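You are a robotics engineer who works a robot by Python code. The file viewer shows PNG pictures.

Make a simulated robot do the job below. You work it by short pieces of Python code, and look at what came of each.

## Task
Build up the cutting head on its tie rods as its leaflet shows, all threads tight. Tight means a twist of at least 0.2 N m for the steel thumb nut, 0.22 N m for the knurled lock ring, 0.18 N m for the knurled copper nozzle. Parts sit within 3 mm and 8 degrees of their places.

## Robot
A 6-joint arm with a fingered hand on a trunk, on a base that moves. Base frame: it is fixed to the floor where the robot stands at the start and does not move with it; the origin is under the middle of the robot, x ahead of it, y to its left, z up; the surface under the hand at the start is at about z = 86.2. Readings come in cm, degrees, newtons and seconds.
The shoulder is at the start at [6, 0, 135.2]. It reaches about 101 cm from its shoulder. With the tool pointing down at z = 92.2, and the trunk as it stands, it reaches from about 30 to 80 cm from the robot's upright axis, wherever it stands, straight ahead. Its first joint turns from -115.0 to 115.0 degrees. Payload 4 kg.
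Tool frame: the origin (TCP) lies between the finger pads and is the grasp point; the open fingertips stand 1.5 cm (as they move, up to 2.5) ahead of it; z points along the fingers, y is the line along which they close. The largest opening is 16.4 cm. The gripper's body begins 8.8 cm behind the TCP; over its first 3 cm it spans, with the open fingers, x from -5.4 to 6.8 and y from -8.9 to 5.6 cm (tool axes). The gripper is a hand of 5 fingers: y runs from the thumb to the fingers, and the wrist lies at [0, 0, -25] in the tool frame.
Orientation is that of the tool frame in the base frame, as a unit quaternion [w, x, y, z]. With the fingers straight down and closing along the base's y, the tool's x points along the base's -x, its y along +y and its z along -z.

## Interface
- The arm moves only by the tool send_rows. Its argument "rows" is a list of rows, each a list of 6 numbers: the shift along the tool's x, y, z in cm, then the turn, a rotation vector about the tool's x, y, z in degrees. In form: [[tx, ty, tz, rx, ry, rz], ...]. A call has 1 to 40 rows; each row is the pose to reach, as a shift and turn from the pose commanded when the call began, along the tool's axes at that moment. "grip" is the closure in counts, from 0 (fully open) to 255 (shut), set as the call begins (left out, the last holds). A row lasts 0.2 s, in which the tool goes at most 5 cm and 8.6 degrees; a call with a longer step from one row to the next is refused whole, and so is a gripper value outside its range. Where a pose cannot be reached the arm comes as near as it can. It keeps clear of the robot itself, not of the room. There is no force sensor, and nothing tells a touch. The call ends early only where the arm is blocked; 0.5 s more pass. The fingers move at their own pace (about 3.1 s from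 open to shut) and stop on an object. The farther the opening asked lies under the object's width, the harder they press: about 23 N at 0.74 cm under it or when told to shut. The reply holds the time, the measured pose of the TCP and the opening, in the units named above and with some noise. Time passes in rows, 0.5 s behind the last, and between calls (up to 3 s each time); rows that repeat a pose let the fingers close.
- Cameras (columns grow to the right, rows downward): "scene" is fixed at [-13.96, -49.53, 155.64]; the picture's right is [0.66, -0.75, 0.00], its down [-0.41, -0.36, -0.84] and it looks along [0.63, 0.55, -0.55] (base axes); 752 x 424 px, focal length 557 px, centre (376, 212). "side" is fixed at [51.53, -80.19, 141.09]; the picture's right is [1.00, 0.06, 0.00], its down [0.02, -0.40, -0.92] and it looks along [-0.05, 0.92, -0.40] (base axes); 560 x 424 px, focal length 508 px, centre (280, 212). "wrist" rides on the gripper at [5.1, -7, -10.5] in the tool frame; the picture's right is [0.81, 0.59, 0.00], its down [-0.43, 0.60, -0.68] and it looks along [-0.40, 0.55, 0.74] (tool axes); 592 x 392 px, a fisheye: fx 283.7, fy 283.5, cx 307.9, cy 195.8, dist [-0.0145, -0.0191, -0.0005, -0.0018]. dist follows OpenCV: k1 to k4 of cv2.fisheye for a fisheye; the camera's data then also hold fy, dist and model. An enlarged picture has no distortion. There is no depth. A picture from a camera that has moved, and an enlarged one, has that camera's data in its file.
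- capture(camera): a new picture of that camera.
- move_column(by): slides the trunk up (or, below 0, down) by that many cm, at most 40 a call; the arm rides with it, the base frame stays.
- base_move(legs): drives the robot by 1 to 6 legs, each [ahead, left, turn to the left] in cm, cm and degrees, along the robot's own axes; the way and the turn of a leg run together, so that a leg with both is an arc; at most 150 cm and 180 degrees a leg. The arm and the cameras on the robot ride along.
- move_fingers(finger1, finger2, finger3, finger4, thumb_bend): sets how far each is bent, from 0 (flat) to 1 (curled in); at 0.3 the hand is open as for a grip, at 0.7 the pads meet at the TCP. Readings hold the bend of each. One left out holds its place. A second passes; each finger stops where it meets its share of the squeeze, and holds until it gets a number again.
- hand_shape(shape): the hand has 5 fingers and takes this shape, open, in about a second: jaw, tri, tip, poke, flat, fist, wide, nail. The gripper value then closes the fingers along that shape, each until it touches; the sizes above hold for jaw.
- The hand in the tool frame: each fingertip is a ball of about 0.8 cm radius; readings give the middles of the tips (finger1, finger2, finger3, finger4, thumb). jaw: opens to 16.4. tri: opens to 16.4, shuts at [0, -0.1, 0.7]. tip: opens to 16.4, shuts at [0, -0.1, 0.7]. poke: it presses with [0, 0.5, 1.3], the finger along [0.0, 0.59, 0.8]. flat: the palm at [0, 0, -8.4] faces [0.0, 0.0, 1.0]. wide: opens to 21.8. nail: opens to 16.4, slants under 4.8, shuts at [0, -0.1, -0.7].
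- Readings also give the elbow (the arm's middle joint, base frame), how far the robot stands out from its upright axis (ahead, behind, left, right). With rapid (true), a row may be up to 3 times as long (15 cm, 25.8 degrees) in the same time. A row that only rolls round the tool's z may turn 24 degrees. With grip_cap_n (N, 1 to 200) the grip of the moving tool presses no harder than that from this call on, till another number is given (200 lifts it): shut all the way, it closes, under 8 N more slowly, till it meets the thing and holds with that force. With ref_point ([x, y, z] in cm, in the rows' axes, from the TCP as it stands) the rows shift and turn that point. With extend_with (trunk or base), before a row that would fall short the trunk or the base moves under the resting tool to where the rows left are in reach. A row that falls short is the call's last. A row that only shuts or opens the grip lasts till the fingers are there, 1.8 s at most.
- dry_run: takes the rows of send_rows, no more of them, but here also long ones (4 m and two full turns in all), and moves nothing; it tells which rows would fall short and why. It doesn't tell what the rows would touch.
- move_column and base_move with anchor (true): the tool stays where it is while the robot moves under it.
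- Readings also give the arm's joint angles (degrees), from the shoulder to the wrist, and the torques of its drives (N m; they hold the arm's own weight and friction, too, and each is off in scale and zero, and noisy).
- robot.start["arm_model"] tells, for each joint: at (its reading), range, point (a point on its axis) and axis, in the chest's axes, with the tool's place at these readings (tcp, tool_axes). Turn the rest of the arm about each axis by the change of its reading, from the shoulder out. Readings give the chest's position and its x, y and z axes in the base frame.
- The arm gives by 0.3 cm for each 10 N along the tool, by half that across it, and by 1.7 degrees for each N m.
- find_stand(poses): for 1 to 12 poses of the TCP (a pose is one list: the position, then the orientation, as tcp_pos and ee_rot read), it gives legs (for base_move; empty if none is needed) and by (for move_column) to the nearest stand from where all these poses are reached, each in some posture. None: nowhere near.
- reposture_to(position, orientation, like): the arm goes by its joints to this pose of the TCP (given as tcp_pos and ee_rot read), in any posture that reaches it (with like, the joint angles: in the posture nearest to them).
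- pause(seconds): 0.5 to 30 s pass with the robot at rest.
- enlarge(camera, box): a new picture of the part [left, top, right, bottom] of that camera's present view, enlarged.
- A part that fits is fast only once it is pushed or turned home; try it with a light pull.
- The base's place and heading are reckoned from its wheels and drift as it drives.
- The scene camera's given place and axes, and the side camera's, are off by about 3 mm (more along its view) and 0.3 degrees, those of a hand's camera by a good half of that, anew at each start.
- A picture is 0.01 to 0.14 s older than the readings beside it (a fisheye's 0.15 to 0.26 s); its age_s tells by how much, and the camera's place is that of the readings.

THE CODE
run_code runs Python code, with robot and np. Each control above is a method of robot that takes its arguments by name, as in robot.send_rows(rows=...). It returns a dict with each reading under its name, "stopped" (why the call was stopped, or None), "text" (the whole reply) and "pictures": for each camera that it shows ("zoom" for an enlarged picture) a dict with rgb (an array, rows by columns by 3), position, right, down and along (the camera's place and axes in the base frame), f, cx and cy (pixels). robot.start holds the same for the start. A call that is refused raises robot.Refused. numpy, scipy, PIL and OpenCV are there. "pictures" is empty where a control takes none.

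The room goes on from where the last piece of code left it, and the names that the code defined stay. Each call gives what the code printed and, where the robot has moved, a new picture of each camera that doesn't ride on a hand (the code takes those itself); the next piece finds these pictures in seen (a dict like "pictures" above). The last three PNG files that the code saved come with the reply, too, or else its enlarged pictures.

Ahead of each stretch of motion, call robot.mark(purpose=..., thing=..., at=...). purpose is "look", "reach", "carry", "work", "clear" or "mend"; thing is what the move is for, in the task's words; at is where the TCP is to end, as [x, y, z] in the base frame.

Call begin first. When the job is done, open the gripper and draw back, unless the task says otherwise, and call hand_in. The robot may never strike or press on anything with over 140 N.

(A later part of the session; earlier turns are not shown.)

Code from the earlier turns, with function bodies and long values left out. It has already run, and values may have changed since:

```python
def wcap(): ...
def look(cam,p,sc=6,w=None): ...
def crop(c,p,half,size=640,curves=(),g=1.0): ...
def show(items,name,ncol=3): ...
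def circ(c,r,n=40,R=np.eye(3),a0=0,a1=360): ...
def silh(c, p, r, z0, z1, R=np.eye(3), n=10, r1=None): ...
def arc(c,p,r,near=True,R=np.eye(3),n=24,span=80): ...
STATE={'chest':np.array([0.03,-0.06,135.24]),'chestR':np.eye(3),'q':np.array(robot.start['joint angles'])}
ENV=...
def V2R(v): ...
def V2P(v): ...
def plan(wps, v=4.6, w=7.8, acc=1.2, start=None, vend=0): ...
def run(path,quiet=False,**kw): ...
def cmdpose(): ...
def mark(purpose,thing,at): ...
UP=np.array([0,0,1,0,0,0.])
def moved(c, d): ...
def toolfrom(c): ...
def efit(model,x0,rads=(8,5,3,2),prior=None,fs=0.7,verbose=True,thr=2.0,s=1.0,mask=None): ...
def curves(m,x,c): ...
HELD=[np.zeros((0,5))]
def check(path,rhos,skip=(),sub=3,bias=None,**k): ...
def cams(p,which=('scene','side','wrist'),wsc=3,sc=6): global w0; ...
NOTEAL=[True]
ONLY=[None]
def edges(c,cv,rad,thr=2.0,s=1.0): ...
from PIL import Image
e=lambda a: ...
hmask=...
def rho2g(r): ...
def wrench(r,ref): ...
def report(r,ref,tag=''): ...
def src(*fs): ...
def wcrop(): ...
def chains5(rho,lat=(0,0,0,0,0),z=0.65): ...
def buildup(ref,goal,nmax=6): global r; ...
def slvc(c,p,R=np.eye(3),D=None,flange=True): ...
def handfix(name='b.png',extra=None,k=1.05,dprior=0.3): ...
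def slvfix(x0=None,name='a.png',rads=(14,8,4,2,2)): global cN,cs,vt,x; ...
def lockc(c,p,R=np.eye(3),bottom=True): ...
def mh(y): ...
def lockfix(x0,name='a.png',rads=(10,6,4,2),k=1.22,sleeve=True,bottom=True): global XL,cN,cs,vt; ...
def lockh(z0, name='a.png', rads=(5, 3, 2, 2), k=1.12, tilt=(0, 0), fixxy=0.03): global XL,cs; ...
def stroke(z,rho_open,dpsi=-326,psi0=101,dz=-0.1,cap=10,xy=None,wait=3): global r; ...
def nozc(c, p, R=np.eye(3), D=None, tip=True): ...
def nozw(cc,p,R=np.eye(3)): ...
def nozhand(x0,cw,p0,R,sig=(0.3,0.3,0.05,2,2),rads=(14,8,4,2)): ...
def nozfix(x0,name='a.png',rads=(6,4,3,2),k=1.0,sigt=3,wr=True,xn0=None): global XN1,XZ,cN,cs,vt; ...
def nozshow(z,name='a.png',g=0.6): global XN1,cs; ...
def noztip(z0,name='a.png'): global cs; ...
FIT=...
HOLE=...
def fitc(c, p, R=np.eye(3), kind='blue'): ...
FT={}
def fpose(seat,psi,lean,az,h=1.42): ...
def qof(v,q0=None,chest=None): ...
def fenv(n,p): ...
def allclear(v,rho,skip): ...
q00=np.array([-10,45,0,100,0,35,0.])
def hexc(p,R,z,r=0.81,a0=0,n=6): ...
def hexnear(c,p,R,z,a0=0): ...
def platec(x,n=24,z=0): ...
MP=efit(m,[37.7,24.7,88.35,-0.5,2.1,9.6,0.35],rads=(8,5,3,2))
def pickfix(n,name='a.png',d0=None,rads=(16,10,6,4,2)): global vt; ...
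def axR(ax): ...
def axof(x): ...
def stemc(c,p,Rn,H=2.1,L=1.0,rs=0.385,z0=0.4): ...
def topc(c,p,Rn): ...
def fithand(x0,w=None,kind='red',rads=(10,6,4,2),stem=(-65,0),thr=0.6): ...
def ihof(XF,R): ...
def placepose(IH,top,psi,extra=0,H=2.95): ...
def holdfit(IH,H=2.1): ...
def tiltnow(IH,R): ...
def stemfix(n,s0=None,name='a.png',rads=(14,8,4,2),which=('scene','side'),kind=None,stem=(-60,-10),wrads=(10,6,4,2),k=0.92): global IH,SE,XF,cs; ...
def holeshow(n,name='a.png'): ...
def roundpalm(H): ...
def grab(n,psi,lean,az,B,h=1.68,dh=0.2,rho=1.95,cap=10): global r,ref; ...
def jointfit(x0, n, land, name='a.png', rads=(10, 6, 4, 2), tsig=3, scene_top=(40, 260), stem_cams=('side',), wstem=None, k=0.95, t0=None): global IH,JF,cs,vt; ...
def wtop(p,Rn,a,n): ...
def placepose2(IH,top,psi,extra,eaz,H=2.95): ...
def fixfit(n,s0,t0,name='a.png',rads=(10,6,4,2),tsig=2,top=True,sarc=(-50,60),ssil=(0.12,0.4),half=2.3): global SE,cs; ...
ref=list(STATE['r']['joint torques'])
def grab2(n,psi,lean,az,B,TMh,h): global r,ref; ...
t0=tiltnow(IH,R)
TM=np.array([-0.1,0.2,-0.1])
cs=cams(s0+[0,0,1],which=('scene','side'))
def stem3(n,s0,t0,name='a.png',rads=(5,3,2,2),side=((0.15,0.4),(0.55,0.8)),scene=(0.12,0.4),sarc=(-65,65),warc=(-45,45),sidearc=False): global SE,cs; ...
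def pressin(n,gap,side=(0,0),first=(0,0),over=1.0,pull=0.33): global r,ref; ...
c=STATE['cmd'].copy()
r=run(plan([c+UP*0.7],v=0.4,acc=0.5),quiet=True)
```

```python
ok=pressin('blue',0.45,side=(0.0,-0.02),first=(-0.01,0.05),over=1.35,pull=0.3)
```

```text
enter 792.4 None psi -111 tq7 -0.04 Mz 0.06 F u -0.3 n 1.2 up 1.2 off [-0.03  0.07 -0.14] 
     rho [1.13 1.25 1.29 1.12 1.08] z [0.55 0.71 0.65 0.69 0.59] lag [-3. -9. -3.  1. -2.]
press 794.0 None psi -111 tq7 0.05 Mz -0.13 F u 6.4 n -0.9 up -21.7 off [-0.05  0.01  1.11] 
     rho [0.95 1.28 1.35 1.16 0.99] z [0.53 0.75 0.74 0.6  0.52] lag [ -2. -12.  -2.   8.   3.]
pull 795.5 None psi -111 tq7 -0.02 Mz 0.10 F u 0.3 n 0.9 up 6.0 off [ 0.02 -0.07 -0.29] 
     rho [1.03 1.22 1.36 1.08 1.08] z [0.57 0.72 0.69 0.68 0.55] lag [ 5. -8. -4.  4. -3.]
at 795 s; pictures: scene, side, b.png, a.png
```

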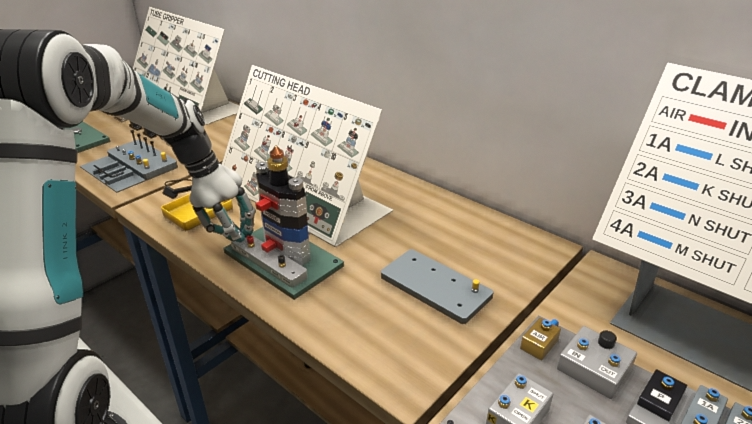

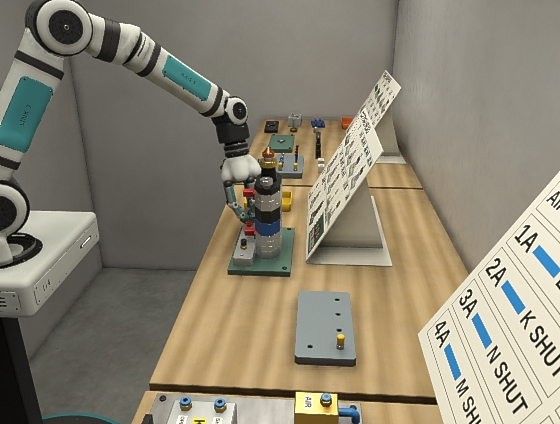

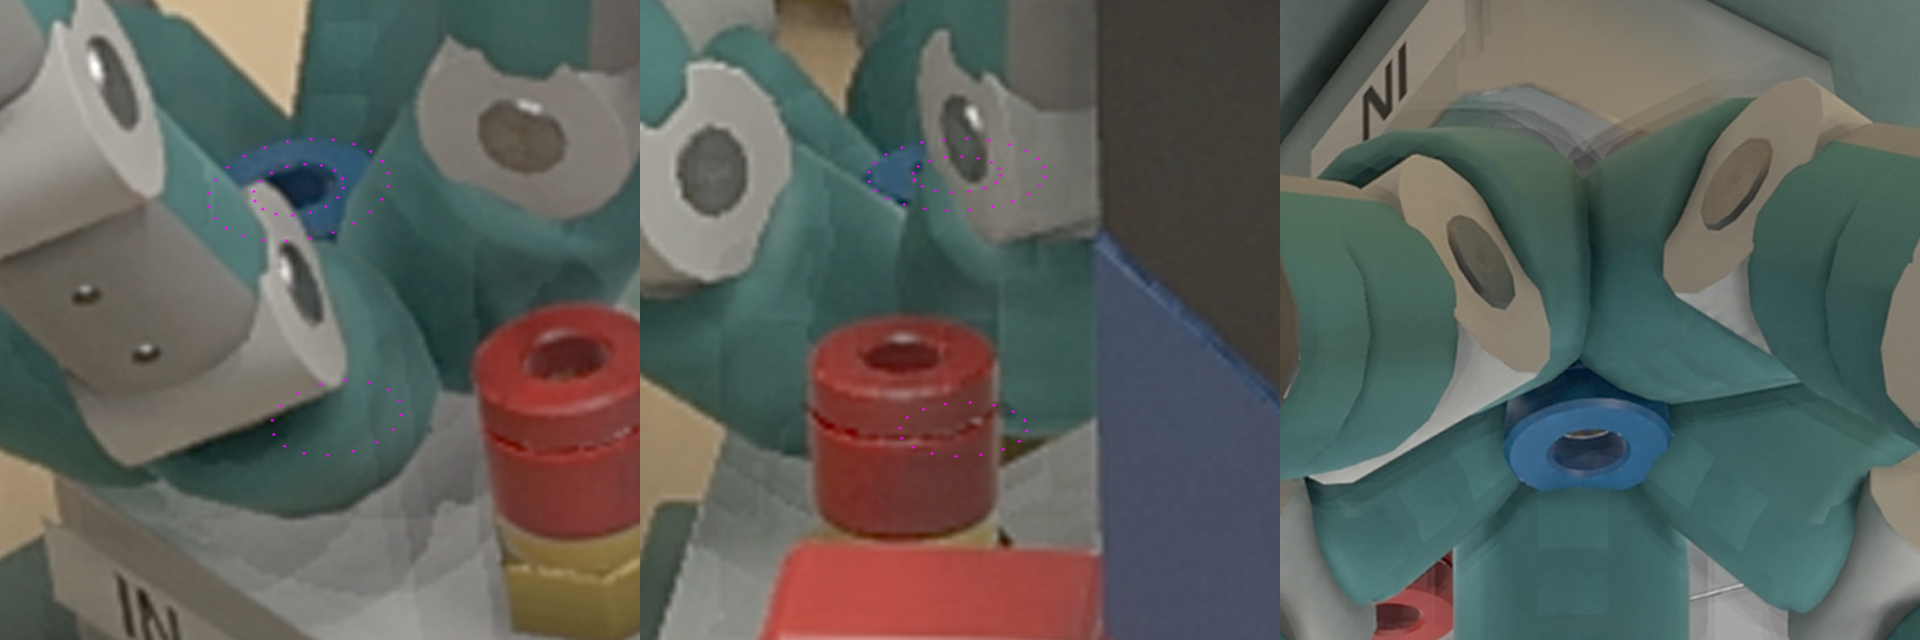

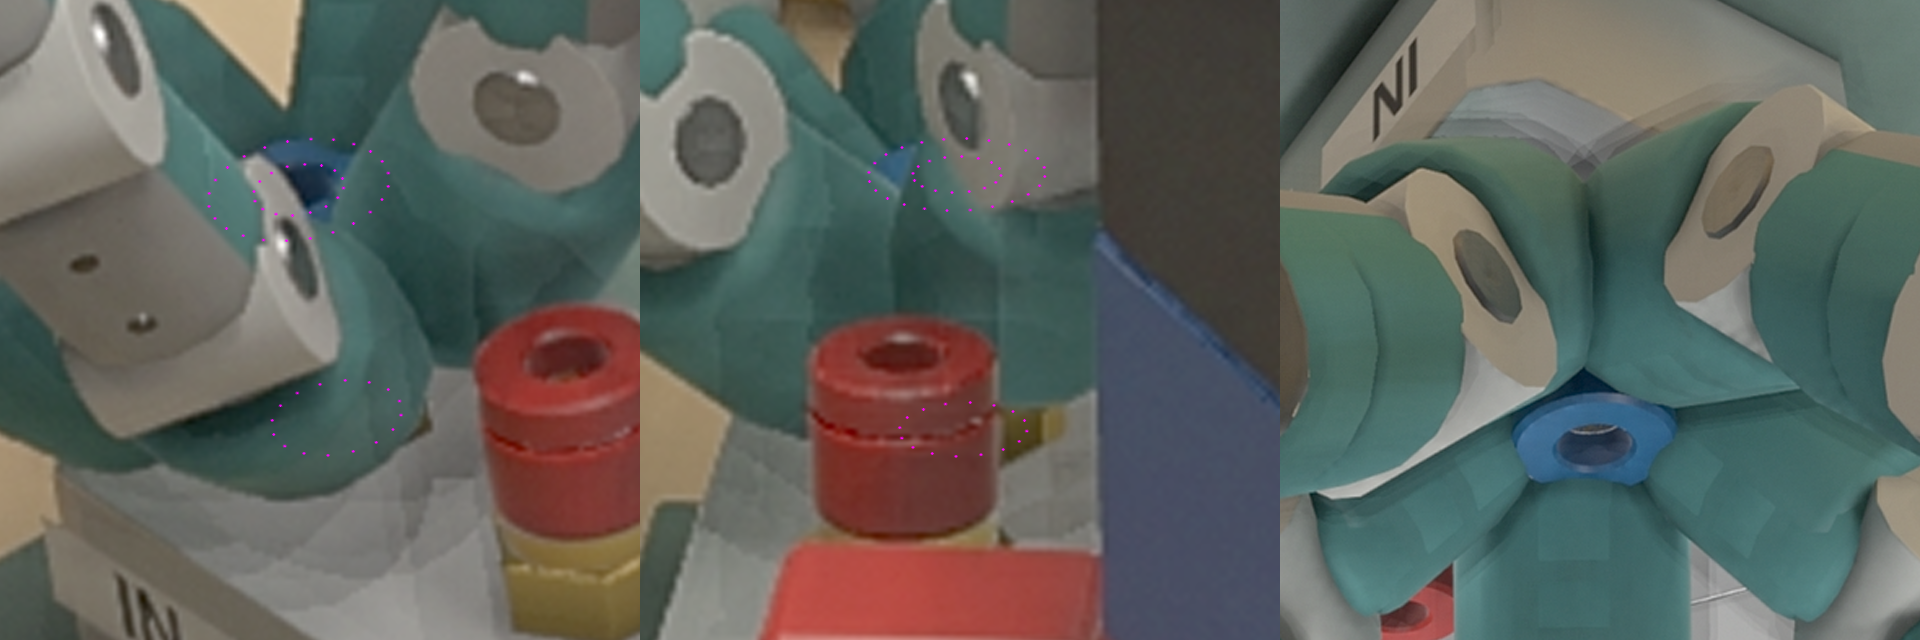

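```python
HELD[0]=np.zeros((0,5)); fenv('blue',HOLE['blue'])
psi,lean,az=-95,21,196; BH=np.array([-0.07,0.13,-0.03,0,0,0])
gp=fpose(FIT['yellow'],psi,lean,az,h=1.85)-BH; ax=-V2R(gp)[:,2]; hv=gp+np.r_[ax*1.5+[0,0,2.2],0,0,0]; print(allclear(gp+BH,1.95,('f_yellow',)),qof(gp,q00))
c=STATE['cmd'].copy(); c[2]-=0.3; u_=np.r_[e(135)[:2],0,0,0,0]; o=hv.copy(); o[:3]=0
ca=c+u_*0.15+UP*1.0; cb=c+u_*1.6+UP*3.0; cb[4:]*=21/17
path=plan([(ca,0.4,0.6),(cb,1.5,1.5),(np.r_[30.5,28,96.5,cb[3:]],5),(o+[33,-2,97,-5,0,0],11),(hv+[-2.5,0.5,2,0,0,0],2),(hv,0,1.5)],start=c); path=np.vstack([c,path])
check(path,chains5(1.7),top=7,bias=np.array([-0.08,0.2,-0.05,0,0,0]))
```

```text
[(0.41, 'holder', 'thumb')] [ 18.73  35.84   0.    86.    17.9   42.03 -25.26]
 rows 21 | every row is in reach
 clear: [(0.05, 'f_blue', 'f3', 4), (0.31, 'manifold', 'thumb', 3), (0.52, 'f_red', 'f3', 3), (0.54, 'stack', 'f3', 3), (1.25, 'drawerB', 'palm', 3), (2.05, 'f_yellow', 'thumb', 63), (2.31, 'plate', 'thumb', 3)]
 q end [ 19.  32.   0.  86.  17.  45. -24.] min [-42. -11.   0.  86. -25.  36. -24.] max [ 19.  32.   0. 135.  17.  59.  77.] ik err 0.00
at 795 s; pictures: scene, side
```

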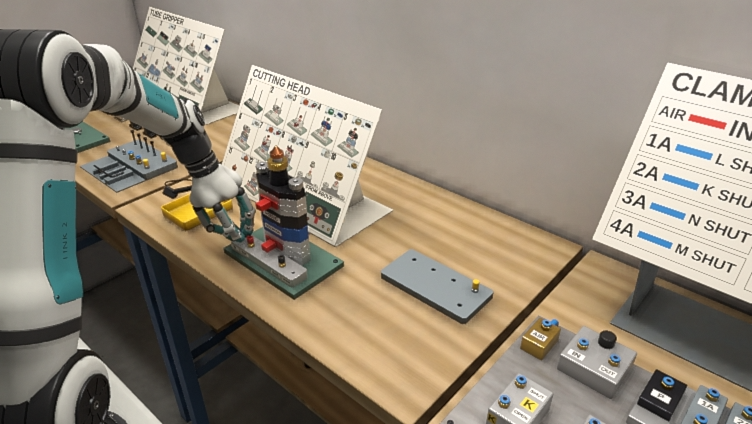

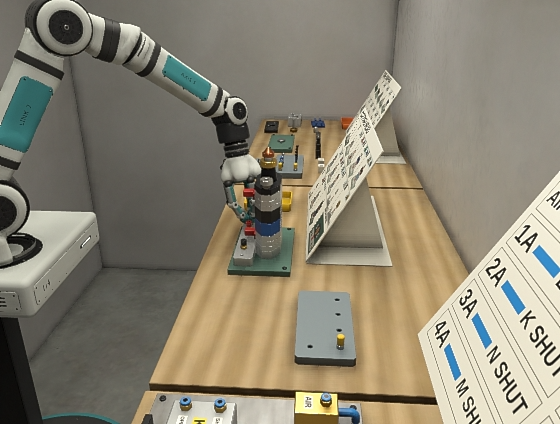

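```python
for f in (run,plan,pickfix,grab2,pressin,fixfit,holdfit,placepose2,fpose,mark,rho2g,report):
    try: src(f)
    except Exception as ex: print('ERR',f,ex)
print(np.round(np.array(path),2)); print(np.round(hv,2), psi,lean,az, np.round(cmdpose(),2) if callable(cmdpose) else cmdpose)
```

```text
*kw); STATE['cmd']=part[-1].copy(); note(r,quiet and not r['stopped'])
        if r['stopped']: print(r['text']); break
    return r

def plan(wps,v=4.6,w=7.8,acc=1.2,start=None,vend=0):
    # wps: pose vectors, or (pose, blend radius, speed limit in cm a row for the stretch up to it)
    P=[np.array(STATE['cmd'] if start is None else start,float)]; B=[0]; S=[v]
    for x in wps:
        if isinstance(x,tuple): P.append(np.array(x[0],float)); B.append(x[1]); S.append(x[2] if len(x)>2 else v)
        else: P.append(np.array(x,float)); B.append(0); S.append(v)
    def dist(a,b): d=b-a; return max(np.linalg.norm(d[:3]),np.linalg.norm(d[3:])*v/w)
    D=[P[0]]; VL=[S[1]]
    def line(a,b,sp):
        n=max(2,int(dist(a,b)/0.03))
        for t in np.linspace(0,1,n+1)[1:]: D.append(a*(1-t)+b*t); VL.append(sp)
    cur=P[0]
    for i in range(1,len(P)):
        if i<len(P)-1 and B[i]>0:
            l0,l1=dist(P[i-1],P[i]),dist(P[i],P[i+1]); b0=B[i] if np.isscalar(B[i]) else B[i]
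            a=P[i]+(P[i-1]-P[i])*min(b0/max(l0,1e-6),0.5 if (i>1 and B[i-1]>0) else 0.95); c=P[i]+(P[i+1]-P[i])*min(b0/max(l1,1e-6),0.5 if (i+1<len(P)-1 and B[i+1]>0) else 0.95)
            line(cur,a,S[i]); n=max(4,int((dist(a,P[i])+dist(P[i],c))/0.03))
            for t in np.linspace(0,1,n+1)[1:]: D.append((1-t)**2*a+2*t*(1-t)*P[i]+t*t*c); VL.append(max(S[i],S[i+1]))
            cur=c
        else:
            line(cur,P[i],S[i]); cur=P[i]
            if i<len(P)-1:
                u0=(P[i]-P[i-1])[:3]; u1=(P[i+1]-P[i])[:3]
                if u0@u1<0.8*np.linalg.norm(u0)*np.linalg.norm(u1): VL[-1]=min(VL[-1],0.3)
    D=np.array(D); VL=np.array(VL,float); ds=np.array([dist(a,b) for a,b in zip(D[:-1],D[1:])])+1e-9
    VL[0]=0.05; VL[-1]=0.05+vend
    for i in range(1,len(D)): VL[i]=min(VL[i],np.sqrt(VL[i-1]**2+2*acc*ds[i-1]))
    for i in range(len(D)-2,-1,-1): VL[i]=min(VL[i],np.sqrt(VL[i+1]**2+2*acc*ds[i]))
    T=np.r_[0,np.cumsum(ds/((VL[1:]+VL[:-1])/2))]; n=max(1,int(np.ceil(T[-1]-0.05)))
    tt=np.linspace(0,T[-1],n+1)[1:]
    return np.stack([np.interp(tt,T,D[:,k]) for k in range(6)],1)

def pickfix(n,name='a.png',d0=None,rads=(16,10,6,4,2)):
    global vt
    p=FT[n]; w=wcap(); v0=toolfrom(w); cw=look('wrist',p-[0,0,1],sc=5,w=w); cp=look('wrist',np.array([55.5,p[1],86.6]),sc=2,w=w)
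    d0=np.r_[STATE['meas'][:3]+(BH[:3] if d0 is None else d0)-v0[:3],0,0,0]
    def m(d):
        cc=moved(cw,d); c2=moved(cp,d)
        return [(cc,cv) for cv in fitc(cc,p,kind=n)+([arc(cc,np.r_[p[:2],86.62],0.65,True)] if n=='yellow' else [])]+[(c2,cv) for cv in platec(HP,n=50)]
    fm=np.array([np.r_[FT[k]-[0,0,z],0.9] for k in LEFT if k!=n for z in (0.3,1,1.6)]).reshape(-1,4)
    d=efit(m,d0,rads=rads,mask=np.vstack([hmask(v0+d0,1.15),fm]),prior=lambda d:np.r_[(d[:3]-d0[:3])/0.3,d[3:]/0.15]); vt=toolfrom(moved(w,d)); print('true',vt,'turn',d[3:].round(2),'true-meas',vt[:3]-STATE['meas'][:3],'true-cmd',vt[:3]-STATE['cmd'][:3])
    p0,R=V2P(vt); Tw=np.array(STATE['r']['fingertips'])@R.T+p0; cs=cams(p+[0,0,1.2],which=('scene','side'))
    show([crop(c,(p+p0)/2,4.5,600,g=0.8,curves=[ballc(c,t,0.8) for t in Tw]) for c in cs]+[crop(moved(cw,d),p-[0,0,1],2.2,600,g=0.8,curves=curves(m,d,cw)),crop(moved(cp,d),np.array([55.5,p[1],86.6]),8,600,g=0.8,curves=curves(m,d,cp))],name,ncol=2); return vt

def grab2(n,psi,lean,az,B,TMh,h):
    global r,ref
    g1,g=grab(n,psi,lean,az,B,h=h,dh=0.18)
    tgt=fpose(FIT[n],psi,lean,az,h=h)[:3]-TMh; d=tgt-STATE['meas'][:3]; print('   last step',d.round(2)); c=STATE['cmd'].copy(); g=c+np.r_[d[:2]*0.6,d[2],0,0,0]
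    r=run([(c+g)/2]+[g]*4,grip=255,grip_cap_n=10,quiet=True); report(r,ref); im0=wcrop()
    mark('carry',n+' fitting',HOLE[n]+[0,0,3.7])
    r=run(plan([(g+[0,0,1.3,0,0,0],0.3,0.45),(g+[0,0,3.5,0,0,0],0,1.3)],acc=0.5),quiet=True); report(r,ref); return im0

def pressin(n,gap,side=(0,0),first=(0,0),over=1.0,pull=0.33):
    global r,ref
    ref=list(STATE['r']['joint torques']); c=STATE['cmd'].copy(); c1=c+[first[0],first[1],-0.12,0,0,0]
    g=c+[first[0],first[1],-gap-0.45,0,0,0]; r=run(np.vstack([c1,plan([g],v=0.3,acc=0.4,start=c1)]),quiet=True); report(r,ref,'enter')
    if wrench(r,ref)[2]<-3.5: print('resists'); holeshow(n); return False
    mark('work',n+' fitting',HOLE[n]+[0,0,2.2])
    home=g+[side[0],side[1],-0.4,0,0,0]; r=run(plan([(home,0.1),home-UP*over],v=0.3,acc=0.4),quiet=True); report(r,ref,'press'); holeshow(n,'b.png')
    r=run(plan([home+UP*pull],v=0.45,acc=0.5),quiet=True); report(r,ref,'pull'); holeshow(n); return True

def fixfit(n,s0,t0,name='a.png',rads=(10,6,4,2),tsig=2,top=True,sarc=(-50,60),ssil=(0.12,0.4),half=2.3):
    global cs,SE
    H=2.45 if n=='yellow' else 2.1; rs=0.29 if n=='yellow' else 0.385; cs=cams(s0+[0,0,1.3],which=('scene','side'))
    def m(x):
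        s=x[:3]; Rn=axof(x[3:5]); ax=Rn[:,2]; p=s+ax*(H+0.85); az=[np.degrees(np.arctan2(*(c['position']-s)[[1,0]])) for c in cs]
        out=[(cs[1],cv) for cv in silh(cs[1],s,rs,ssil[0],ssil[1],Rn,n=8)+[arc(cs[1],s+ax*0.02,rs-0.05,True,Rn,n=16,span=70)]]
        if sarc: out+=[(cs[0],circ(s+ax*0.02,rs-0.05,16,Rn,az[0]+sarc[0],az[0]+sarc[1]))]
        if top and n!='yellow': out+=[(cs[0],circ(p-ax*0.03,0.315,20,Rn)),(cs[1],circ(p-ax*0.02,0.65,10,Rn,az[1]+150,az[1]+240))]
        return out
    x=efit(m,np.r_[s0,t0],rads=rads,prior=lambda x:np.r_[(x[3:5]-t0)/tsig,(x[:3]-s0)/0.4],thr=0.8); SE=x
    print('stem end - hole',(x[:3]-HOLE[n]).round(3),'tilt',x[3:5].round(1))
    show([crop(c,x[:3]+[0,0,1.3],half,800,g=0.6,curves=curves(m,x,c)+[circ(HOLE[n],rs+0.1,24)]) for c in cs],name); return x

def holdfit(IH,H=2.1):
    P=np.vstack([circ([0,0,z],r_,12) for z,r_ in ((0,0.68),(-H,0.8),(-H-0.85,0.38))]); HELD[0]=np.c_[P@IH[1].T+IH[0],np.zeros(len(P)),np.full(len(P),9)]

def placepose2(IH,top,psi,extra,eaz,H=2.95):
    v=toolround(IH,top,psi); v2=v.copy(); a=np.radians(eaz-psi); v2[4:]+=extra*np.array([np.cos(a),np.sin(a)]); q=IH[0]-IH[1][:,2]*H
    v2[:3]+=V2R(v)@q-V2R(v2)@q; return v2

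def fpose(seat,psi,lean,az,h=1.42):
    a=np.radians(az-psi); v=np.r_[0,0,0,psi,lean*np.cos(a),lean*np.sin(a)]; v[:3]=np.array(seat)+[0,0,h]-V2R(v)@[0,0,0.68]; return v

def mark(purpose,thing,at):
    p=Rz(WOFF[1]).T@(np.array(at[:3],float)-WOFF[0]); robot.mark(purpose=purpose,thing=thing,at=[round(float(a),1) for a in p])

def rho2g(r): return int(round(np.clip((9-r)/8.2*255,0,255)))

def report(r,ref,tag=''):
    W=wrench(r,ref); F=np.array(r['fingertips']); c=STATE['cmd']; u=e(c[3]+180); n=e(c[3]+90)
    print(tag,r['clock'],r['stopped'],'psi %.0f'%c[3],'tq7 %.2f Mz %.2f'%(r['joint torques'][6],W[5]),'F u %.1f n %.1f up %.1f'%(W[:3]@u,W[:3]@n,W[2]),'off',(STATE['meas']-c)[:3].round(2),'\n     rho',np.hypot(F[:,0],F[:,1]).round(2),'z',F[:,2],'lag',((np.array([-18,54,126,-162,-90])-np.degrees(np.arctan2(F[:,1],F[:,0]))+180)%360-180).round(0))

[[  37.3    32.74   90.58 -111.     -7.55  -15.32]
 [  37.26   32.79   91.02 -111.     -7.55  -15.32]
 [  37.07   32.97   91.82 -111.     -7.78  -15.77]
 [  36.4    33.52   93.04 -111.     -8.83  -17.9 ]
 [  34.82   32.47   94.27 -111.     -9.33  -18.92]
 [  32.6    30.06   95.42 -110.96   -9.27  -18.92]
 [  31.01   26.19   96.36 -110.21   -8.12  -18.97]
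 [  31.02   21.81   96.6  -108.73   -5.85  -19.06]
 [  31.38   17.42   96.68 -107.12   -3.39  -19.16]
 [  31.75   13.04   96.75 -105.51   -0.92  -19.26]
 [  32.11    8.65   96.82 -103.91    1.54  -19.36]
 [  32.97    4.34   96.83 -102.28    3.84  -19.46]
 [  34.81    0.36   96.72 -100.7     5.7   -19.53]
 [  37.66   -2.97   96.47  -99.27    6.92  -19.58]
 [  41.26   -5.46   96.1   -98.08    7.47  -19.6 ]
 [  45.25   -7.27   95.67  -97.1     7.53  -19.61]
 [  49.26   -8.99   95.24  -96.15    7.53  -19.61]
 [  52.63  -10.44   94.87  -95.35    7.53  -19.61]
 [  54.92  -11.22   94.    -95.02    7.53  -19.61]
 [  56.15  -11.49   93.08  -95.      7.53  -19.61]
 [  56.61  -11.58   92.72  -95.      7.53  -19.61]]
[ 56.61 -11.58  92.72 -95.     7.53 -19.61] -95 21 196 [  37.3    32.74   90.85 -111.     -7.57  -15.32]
at 795 s; pictures: scene, side
```

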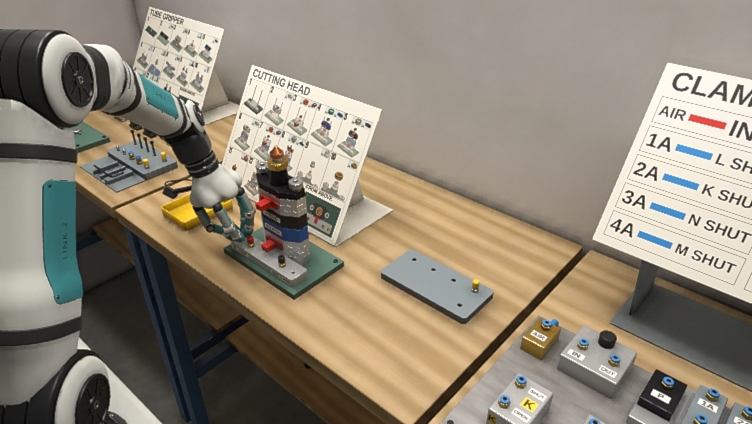

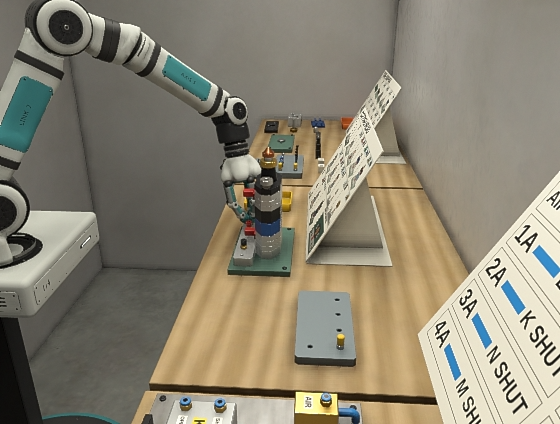

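```python
mark('clear','blue push-in fitting',[34.8,32.5,94.3])
r=run([path[0]]*2,grip=rho2g(1.7),grip_cap_n=200,quiet=True); report(r,ref)
mark('reach','yellow plug',[57.1,-11.3,88.9])
r=run(path[1:]); print(r['stopped'],STATE['meas'].round(2))
vt=pickfix('yellow',d0=np.array([-0.1,0.17,-0.03]))
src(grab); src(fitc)
```

```text
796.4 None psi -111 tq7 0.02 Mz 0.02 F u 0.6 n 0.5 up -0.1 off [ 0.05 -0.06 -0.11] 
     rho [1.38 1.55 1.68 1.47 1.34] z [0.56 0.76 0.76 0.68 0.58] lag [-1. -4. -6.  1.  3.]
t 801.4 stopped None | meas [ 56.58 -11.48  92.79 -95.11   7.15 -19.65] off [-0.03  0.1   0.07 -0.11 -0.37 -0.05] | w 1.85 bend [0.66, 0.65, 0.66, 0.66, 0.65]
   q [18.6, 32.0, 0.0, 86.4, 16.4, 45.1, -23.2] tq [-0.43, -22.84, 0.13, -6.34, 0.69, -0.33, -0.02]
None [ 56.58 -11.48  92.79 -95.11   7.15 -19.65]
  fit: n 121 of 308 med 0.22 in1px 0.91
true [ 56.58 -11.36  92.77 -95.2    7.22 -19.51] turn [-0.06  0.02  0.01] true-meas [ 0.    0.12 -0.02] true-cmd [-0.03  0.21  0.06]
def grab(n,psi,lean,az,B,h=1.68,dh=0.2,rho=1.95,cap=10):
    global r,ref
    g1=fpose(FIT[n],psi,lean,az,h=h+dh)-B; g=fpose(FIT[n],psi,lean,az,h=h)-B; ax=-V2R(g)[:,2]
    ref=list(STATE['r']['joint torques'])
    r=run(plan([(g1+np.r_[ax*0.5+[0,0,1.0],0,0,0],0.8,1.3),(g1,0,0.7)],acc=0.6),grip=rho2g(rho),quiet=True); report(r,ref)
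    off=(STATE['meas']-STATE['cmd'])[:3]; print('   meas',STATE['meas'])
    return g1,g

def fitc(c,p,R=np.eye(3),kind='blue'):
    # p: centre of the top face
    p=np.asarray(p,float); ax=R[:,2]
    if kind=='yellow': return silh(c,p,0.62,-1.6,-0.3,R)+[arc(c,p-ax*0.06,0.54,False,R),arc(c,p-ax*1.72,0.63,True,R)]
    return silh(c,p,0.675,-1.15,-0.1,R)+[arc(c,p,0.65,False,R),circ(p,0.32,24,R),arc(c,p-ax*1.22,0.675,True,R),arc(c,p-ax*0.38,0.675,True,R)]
at 801 s; pictures: scene, side, a.png
```

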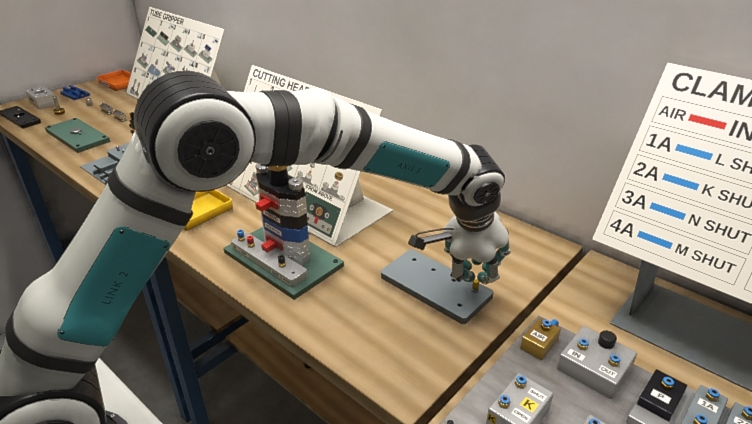

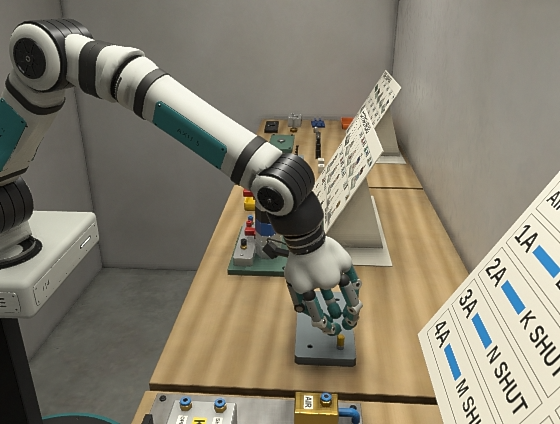

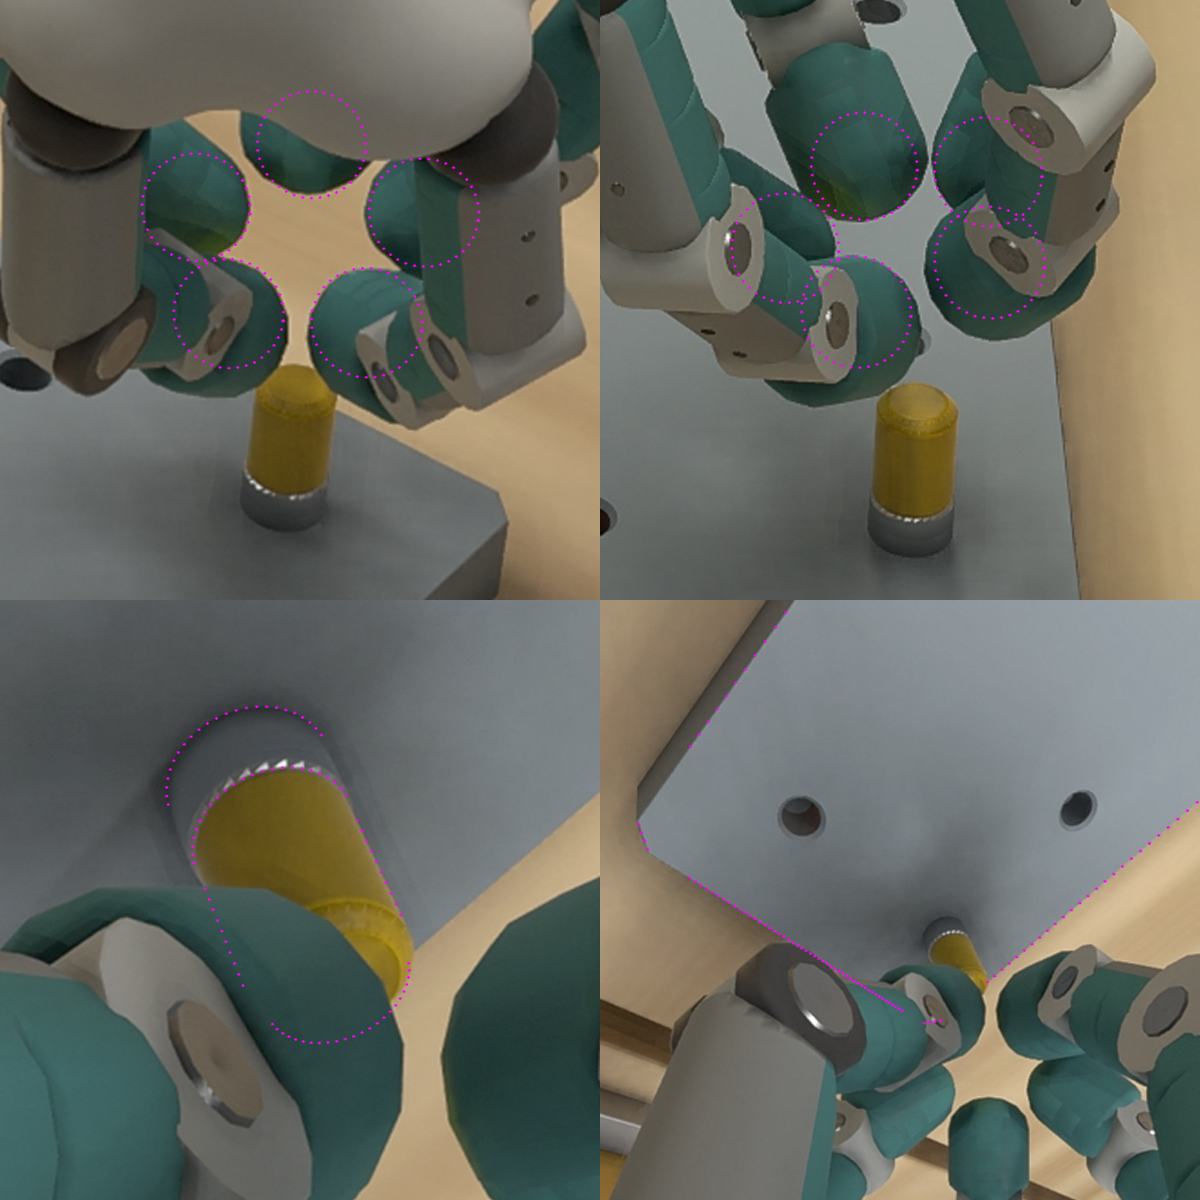

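```python
im0=grab2('yellow',psi,lean,az,np.array([-0.03,0.15,-0.02,0,0,0]),np.array([-0.03,0.13,-0.02]),1.68)
ENV.pop('f_yellow',None); LEFT=[]
print(STATE['meas'].round(2),STATE['cmd'].round(2))
p0,R=V2P(STATE['meas']); cs=cams(p0-[0,0,1.2],which=('scene','side'))
im1=wcrop()
show([crop(c,p0-[0,0,1.4],3,600,g=0.7) for c in cs]+[im0,im1],'a.png',ncol=2)
```

```text
802.8 None psi -95 tq7 -0.04 Mz -0.02 F u 0.3 n -0.8 up 0.1 off [-0.02  0.02  0.16] 
     rho [1.96 1.95 1.99 1.9  1.97] z [0.55 0.71 0.66 0.61 0.62] lag [ 0. -1. -0. -0.  2.]
   meas [ 57.07 -11.43  89.27 -95.11   7.15 -19.65]
   last step [ 0.02 -0.   -0.34]
 804.3 None psi -95 tq7 0.03 Mz -0.06 F u -0.4 n 0.2 up -1.0 off [0.04 0.06 0.05] 
     rho [1.12 1.11 1.25 1.3  1.21] z [0.55 0.68 0.76 0.68 0.62] lag [-1. -1.  1. -0. -3.]
 806.0 None psi -95 tq7 0.04 Mz -0.07 F u -0.7 n -1.2 up 1.0 off [ 0.05 -0.05  0.  ] 
     rho [1.12 1.11 1.19 1.29 1.16] z [0.68 0.68 0.55 0.6  0.74] lag [ 3. -1. -0. -1.  0.]
[ 57.15 -11.5   92.28 -95.11   7.15 -19.65] [ 57.1  -11.45  92.28 -95.     7.53 -19.61]
at 806 s; pictures: scene, side, a.png
```

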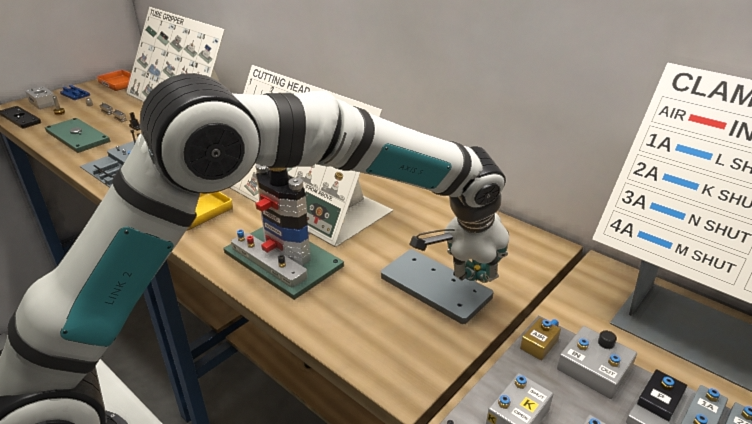

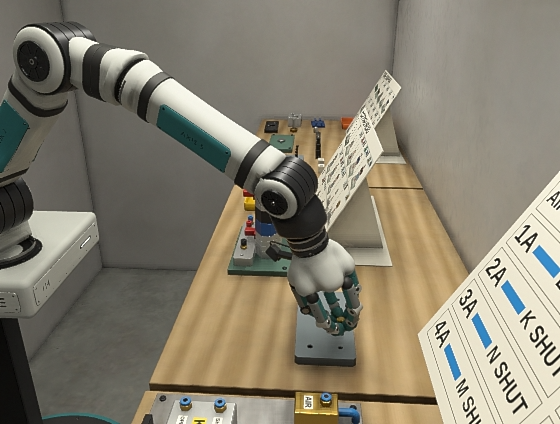

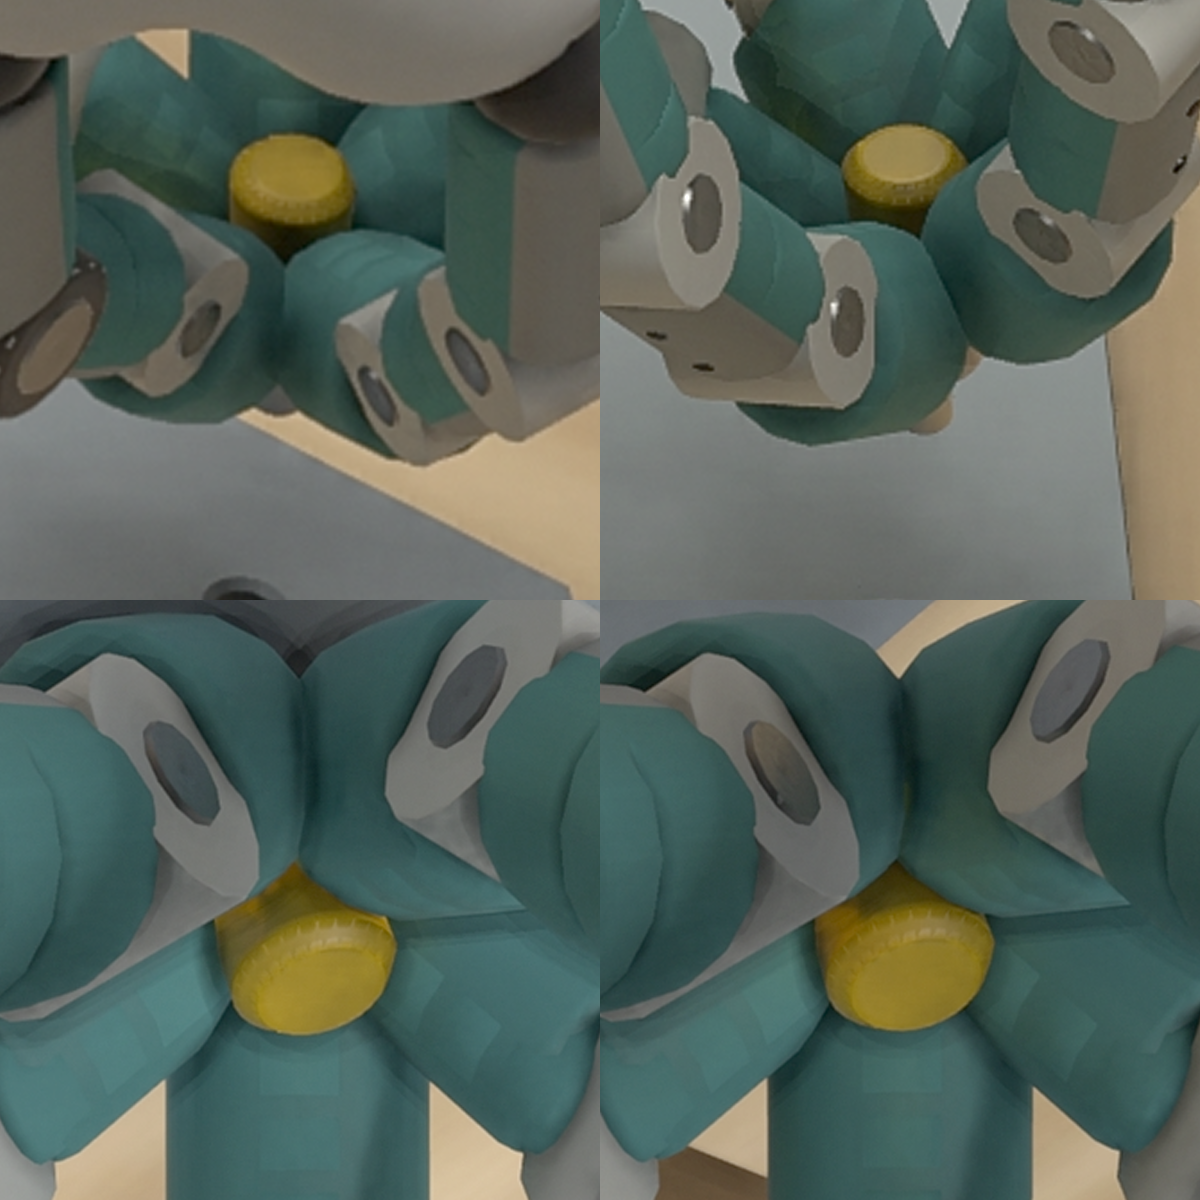

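```python
vt=STATE['meas']+[-0.03,0.13,-0.02,0,0,0]; p0,R=V2P(vt)
cs=cams(p0-[0,0,1.2],which=('scene','side')); w=wcap(); v0=toolfrom(w); pw,Rw=V2P(v0)
cw=look('wrist',pw+Rw@[0,0,0.5],sc=5,w=w)
def ytop(p,Rn,c,r1=0.44,d=0.2,n=24,sp=100): return [circ(p,r1,n,Rn),arc(c,p-Rn[:,2]*d,0.615,False,Rn,span=sp)]
def my(x):
    p=p0+R@x[:3]; Rn=axof(x[3:5]); pp=pw+Rw@x[:3]; Rn2=Rw@R.T@Rn
    out=[]
    for c,q,RR in ((cs[0],p,Rn),(cs[1],p,Rn),(cw,pp,Rn2)):
        out+=[(c,cv) for cv in ytop(q,RR,c,x[5],x[6])]
    return out
top0=np.array(FT['yellow'])+[0,0,3.45]
x0=np.r_[R.T@(top0-p0),-5,-1,0.44,0.2]; print(x0.round(2))
x=efit(my,x0,rads=(14,10,6,4,2),prior=lambda x:np.r_[(x[3:5]-x0[3:5])/8,(x[5:]-x0[5:])/0.05],thr=1.0); print(x.round(3))
p=p0+R@x[:3]; Rn=axof(x[3:5]); ax=Rn[:,2]
body=lambda c,p,Rn:[circ(p-Rn[:,2]*2.45,0.63,24,Rn),circ(p-Rn[:,2]*3.3,0.29,16,Rn)]+silh(c,p,0.62,-2.4,-0.2,Rn)
show([crop(c,p-[0,0,1.5],2.4,700,g=0.7,curves=curves(my,x,c)+body(c,p,Rn)) for c in cs]+[crop(cw,pw+Rw@x[:3],1.4,700,g=0.7,curves=curves(my,x,cw))],'a.png')
```

```text
[ 0.18  0.23 -0.16 -5.   -1.    0.44  0.2 ]
  fit: n 32 of 144 med 0.56 in1px 0.69
[ 0.13  0.06 -0.25 -7.53 -6.09  0.49  0.17]
at 806 s; pictures: none, as the robot has not moved
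```

```python
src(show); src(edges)
show([crop(c,p-[0,0,1.5],2.4,700,g=0.7,curves=curves(my,x,c)+body(c,p,Rn)) for c in cs]+[crop(cw,pw+Rw@x[:3],1.4,700,g=0.7,curves=curves(my,x,cw))],'y1.png')
```

```text
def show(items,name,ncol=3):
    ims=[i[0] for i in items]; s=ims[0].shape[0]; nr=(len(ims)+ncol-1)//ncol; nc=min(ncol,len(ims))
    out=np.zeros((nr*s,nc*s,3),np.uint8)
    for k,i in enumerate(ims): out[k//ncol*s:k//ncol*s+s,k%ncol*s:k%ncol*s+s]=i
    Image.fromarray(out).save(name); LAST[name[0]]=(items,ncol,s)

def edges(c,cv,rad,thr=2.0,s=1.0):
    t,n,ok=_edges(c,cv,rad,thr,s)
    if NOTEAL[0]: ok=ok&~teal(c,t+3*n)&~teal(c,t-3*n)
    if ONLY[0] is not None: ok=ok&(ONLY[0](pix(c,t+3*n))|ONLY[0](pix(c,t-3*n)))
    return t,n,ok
at 806 s; pictures: none, as the robot has not moved
```

View /y1.png

```text
The path /y1.png does not exist. Please provide a valid path.
```

```python
import os; print(os.getcwd(), os.path.getsize('y1.png'), Image.open('y1.png').size, NOTEAL, ONLY)
show([crop(c,p-[0,0,1.5],2.4,640,g=0.7,curves=curves(my,x,c)+body(c,p,Rn)) for c in cs]+[crop(cw,pw+Rw@x[:3],1.4,640,g=0.7,curves=curves(my,x,cw))],'y2.png')
```

```text
/workdir/runs/start0 1032253 (2100, 700) [True] [None]
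at 806 s; pictures: y2.png
```

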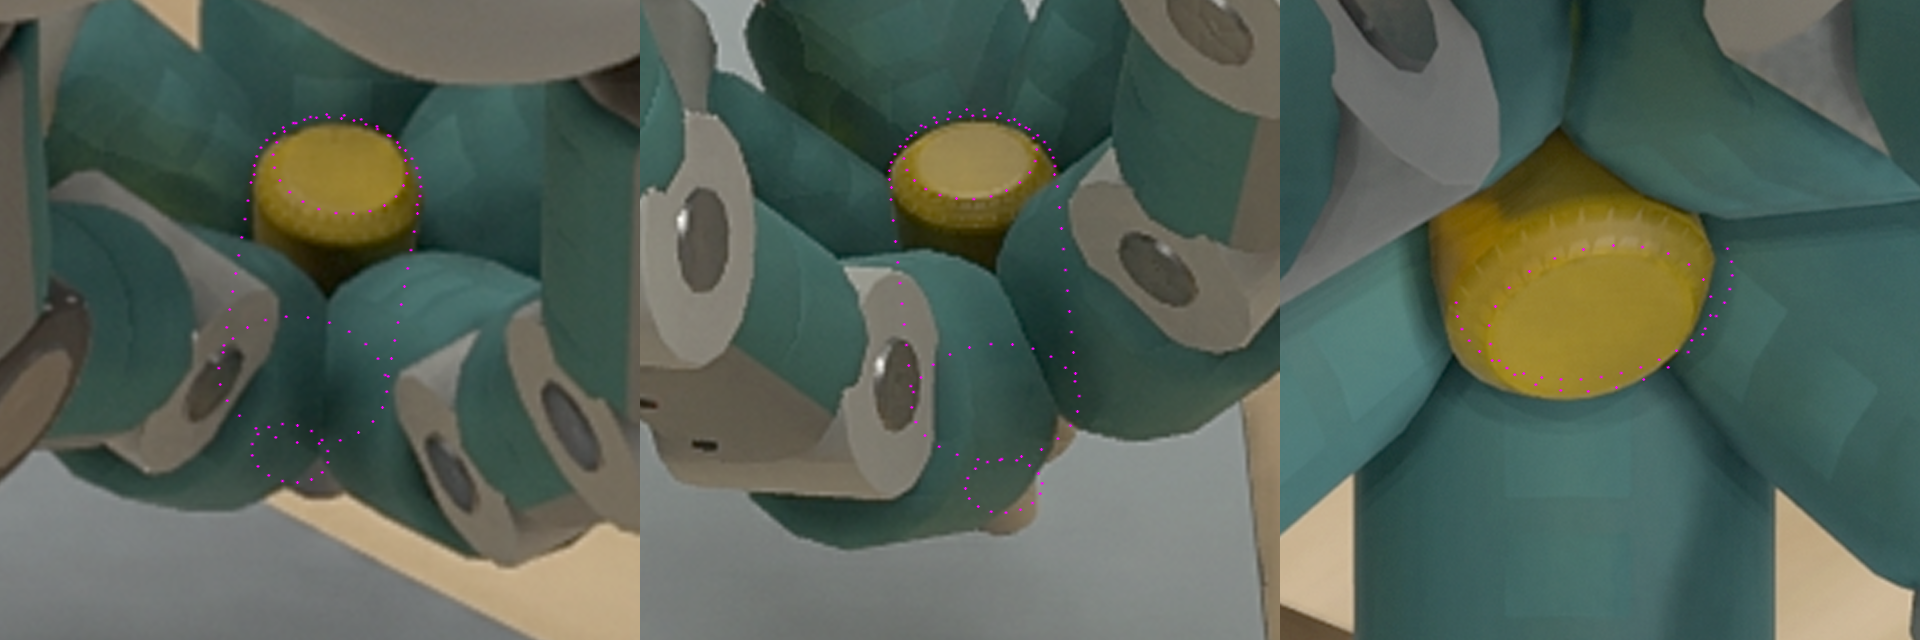

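```python
NOTEAL[0]=False
def my(x):
    p=p0+R@x[:3]+x[7:10]; Rn=axof(x[3:5]); pp=pw+Rw@x[:3]; Rn2=Rw@R.T@Rn
    out=[]
    for c,q,RR in ((cs[0],p,Rn),(cs[1],p,Rn),(cw,pp,Rn2)):
        out+=[(c,circ(q,x[5],30,RR))]+[(c,cv) for cv in silh(c,q,0.62,-0.7,-0.3,RR,n=5)]
    return out
x0=np.r_[0.13,0.06,-0.18,-5,-3,0.45,0.2,0,0,0]
x=efit(my,x0,rads=(10,6,4,2),prior=lambda x:np.r_[(x[3:5]-x0[3:5])/8,(x[5:7]-x0[5:7])/0.05,x[7:]/0.15],thr=1.0); print(x.round(3))
p=p0+R@x[:3]+x[7:10]; Rn=axof(x[3:5]); ax=Rn[:,2]
show([crop(c,p-[0,0,1.5],2.4,640,g=0.7,curves=curves(my,x,c)+body(c,p,Rn)) for c in cs]+[crop(cw,pw+Rw@x[:3],1.4,640,g=0.7,curves=curves(my,x,cw))],'y2.png')
s=p-ax*3.3
show([crop(c,s+[0,0,0.3],1.2,800,g=0.6) for c in cs],'z.png')
```

```text
fit: n 110 of 120 med 0.44 in1px 0.77
[ 0.05  0.12 -0.16 -7.15 -0.32  0.48  0.2  -0.04  0.11 -0.  ]
at 806 s; pictures: y2.png, z.png
```

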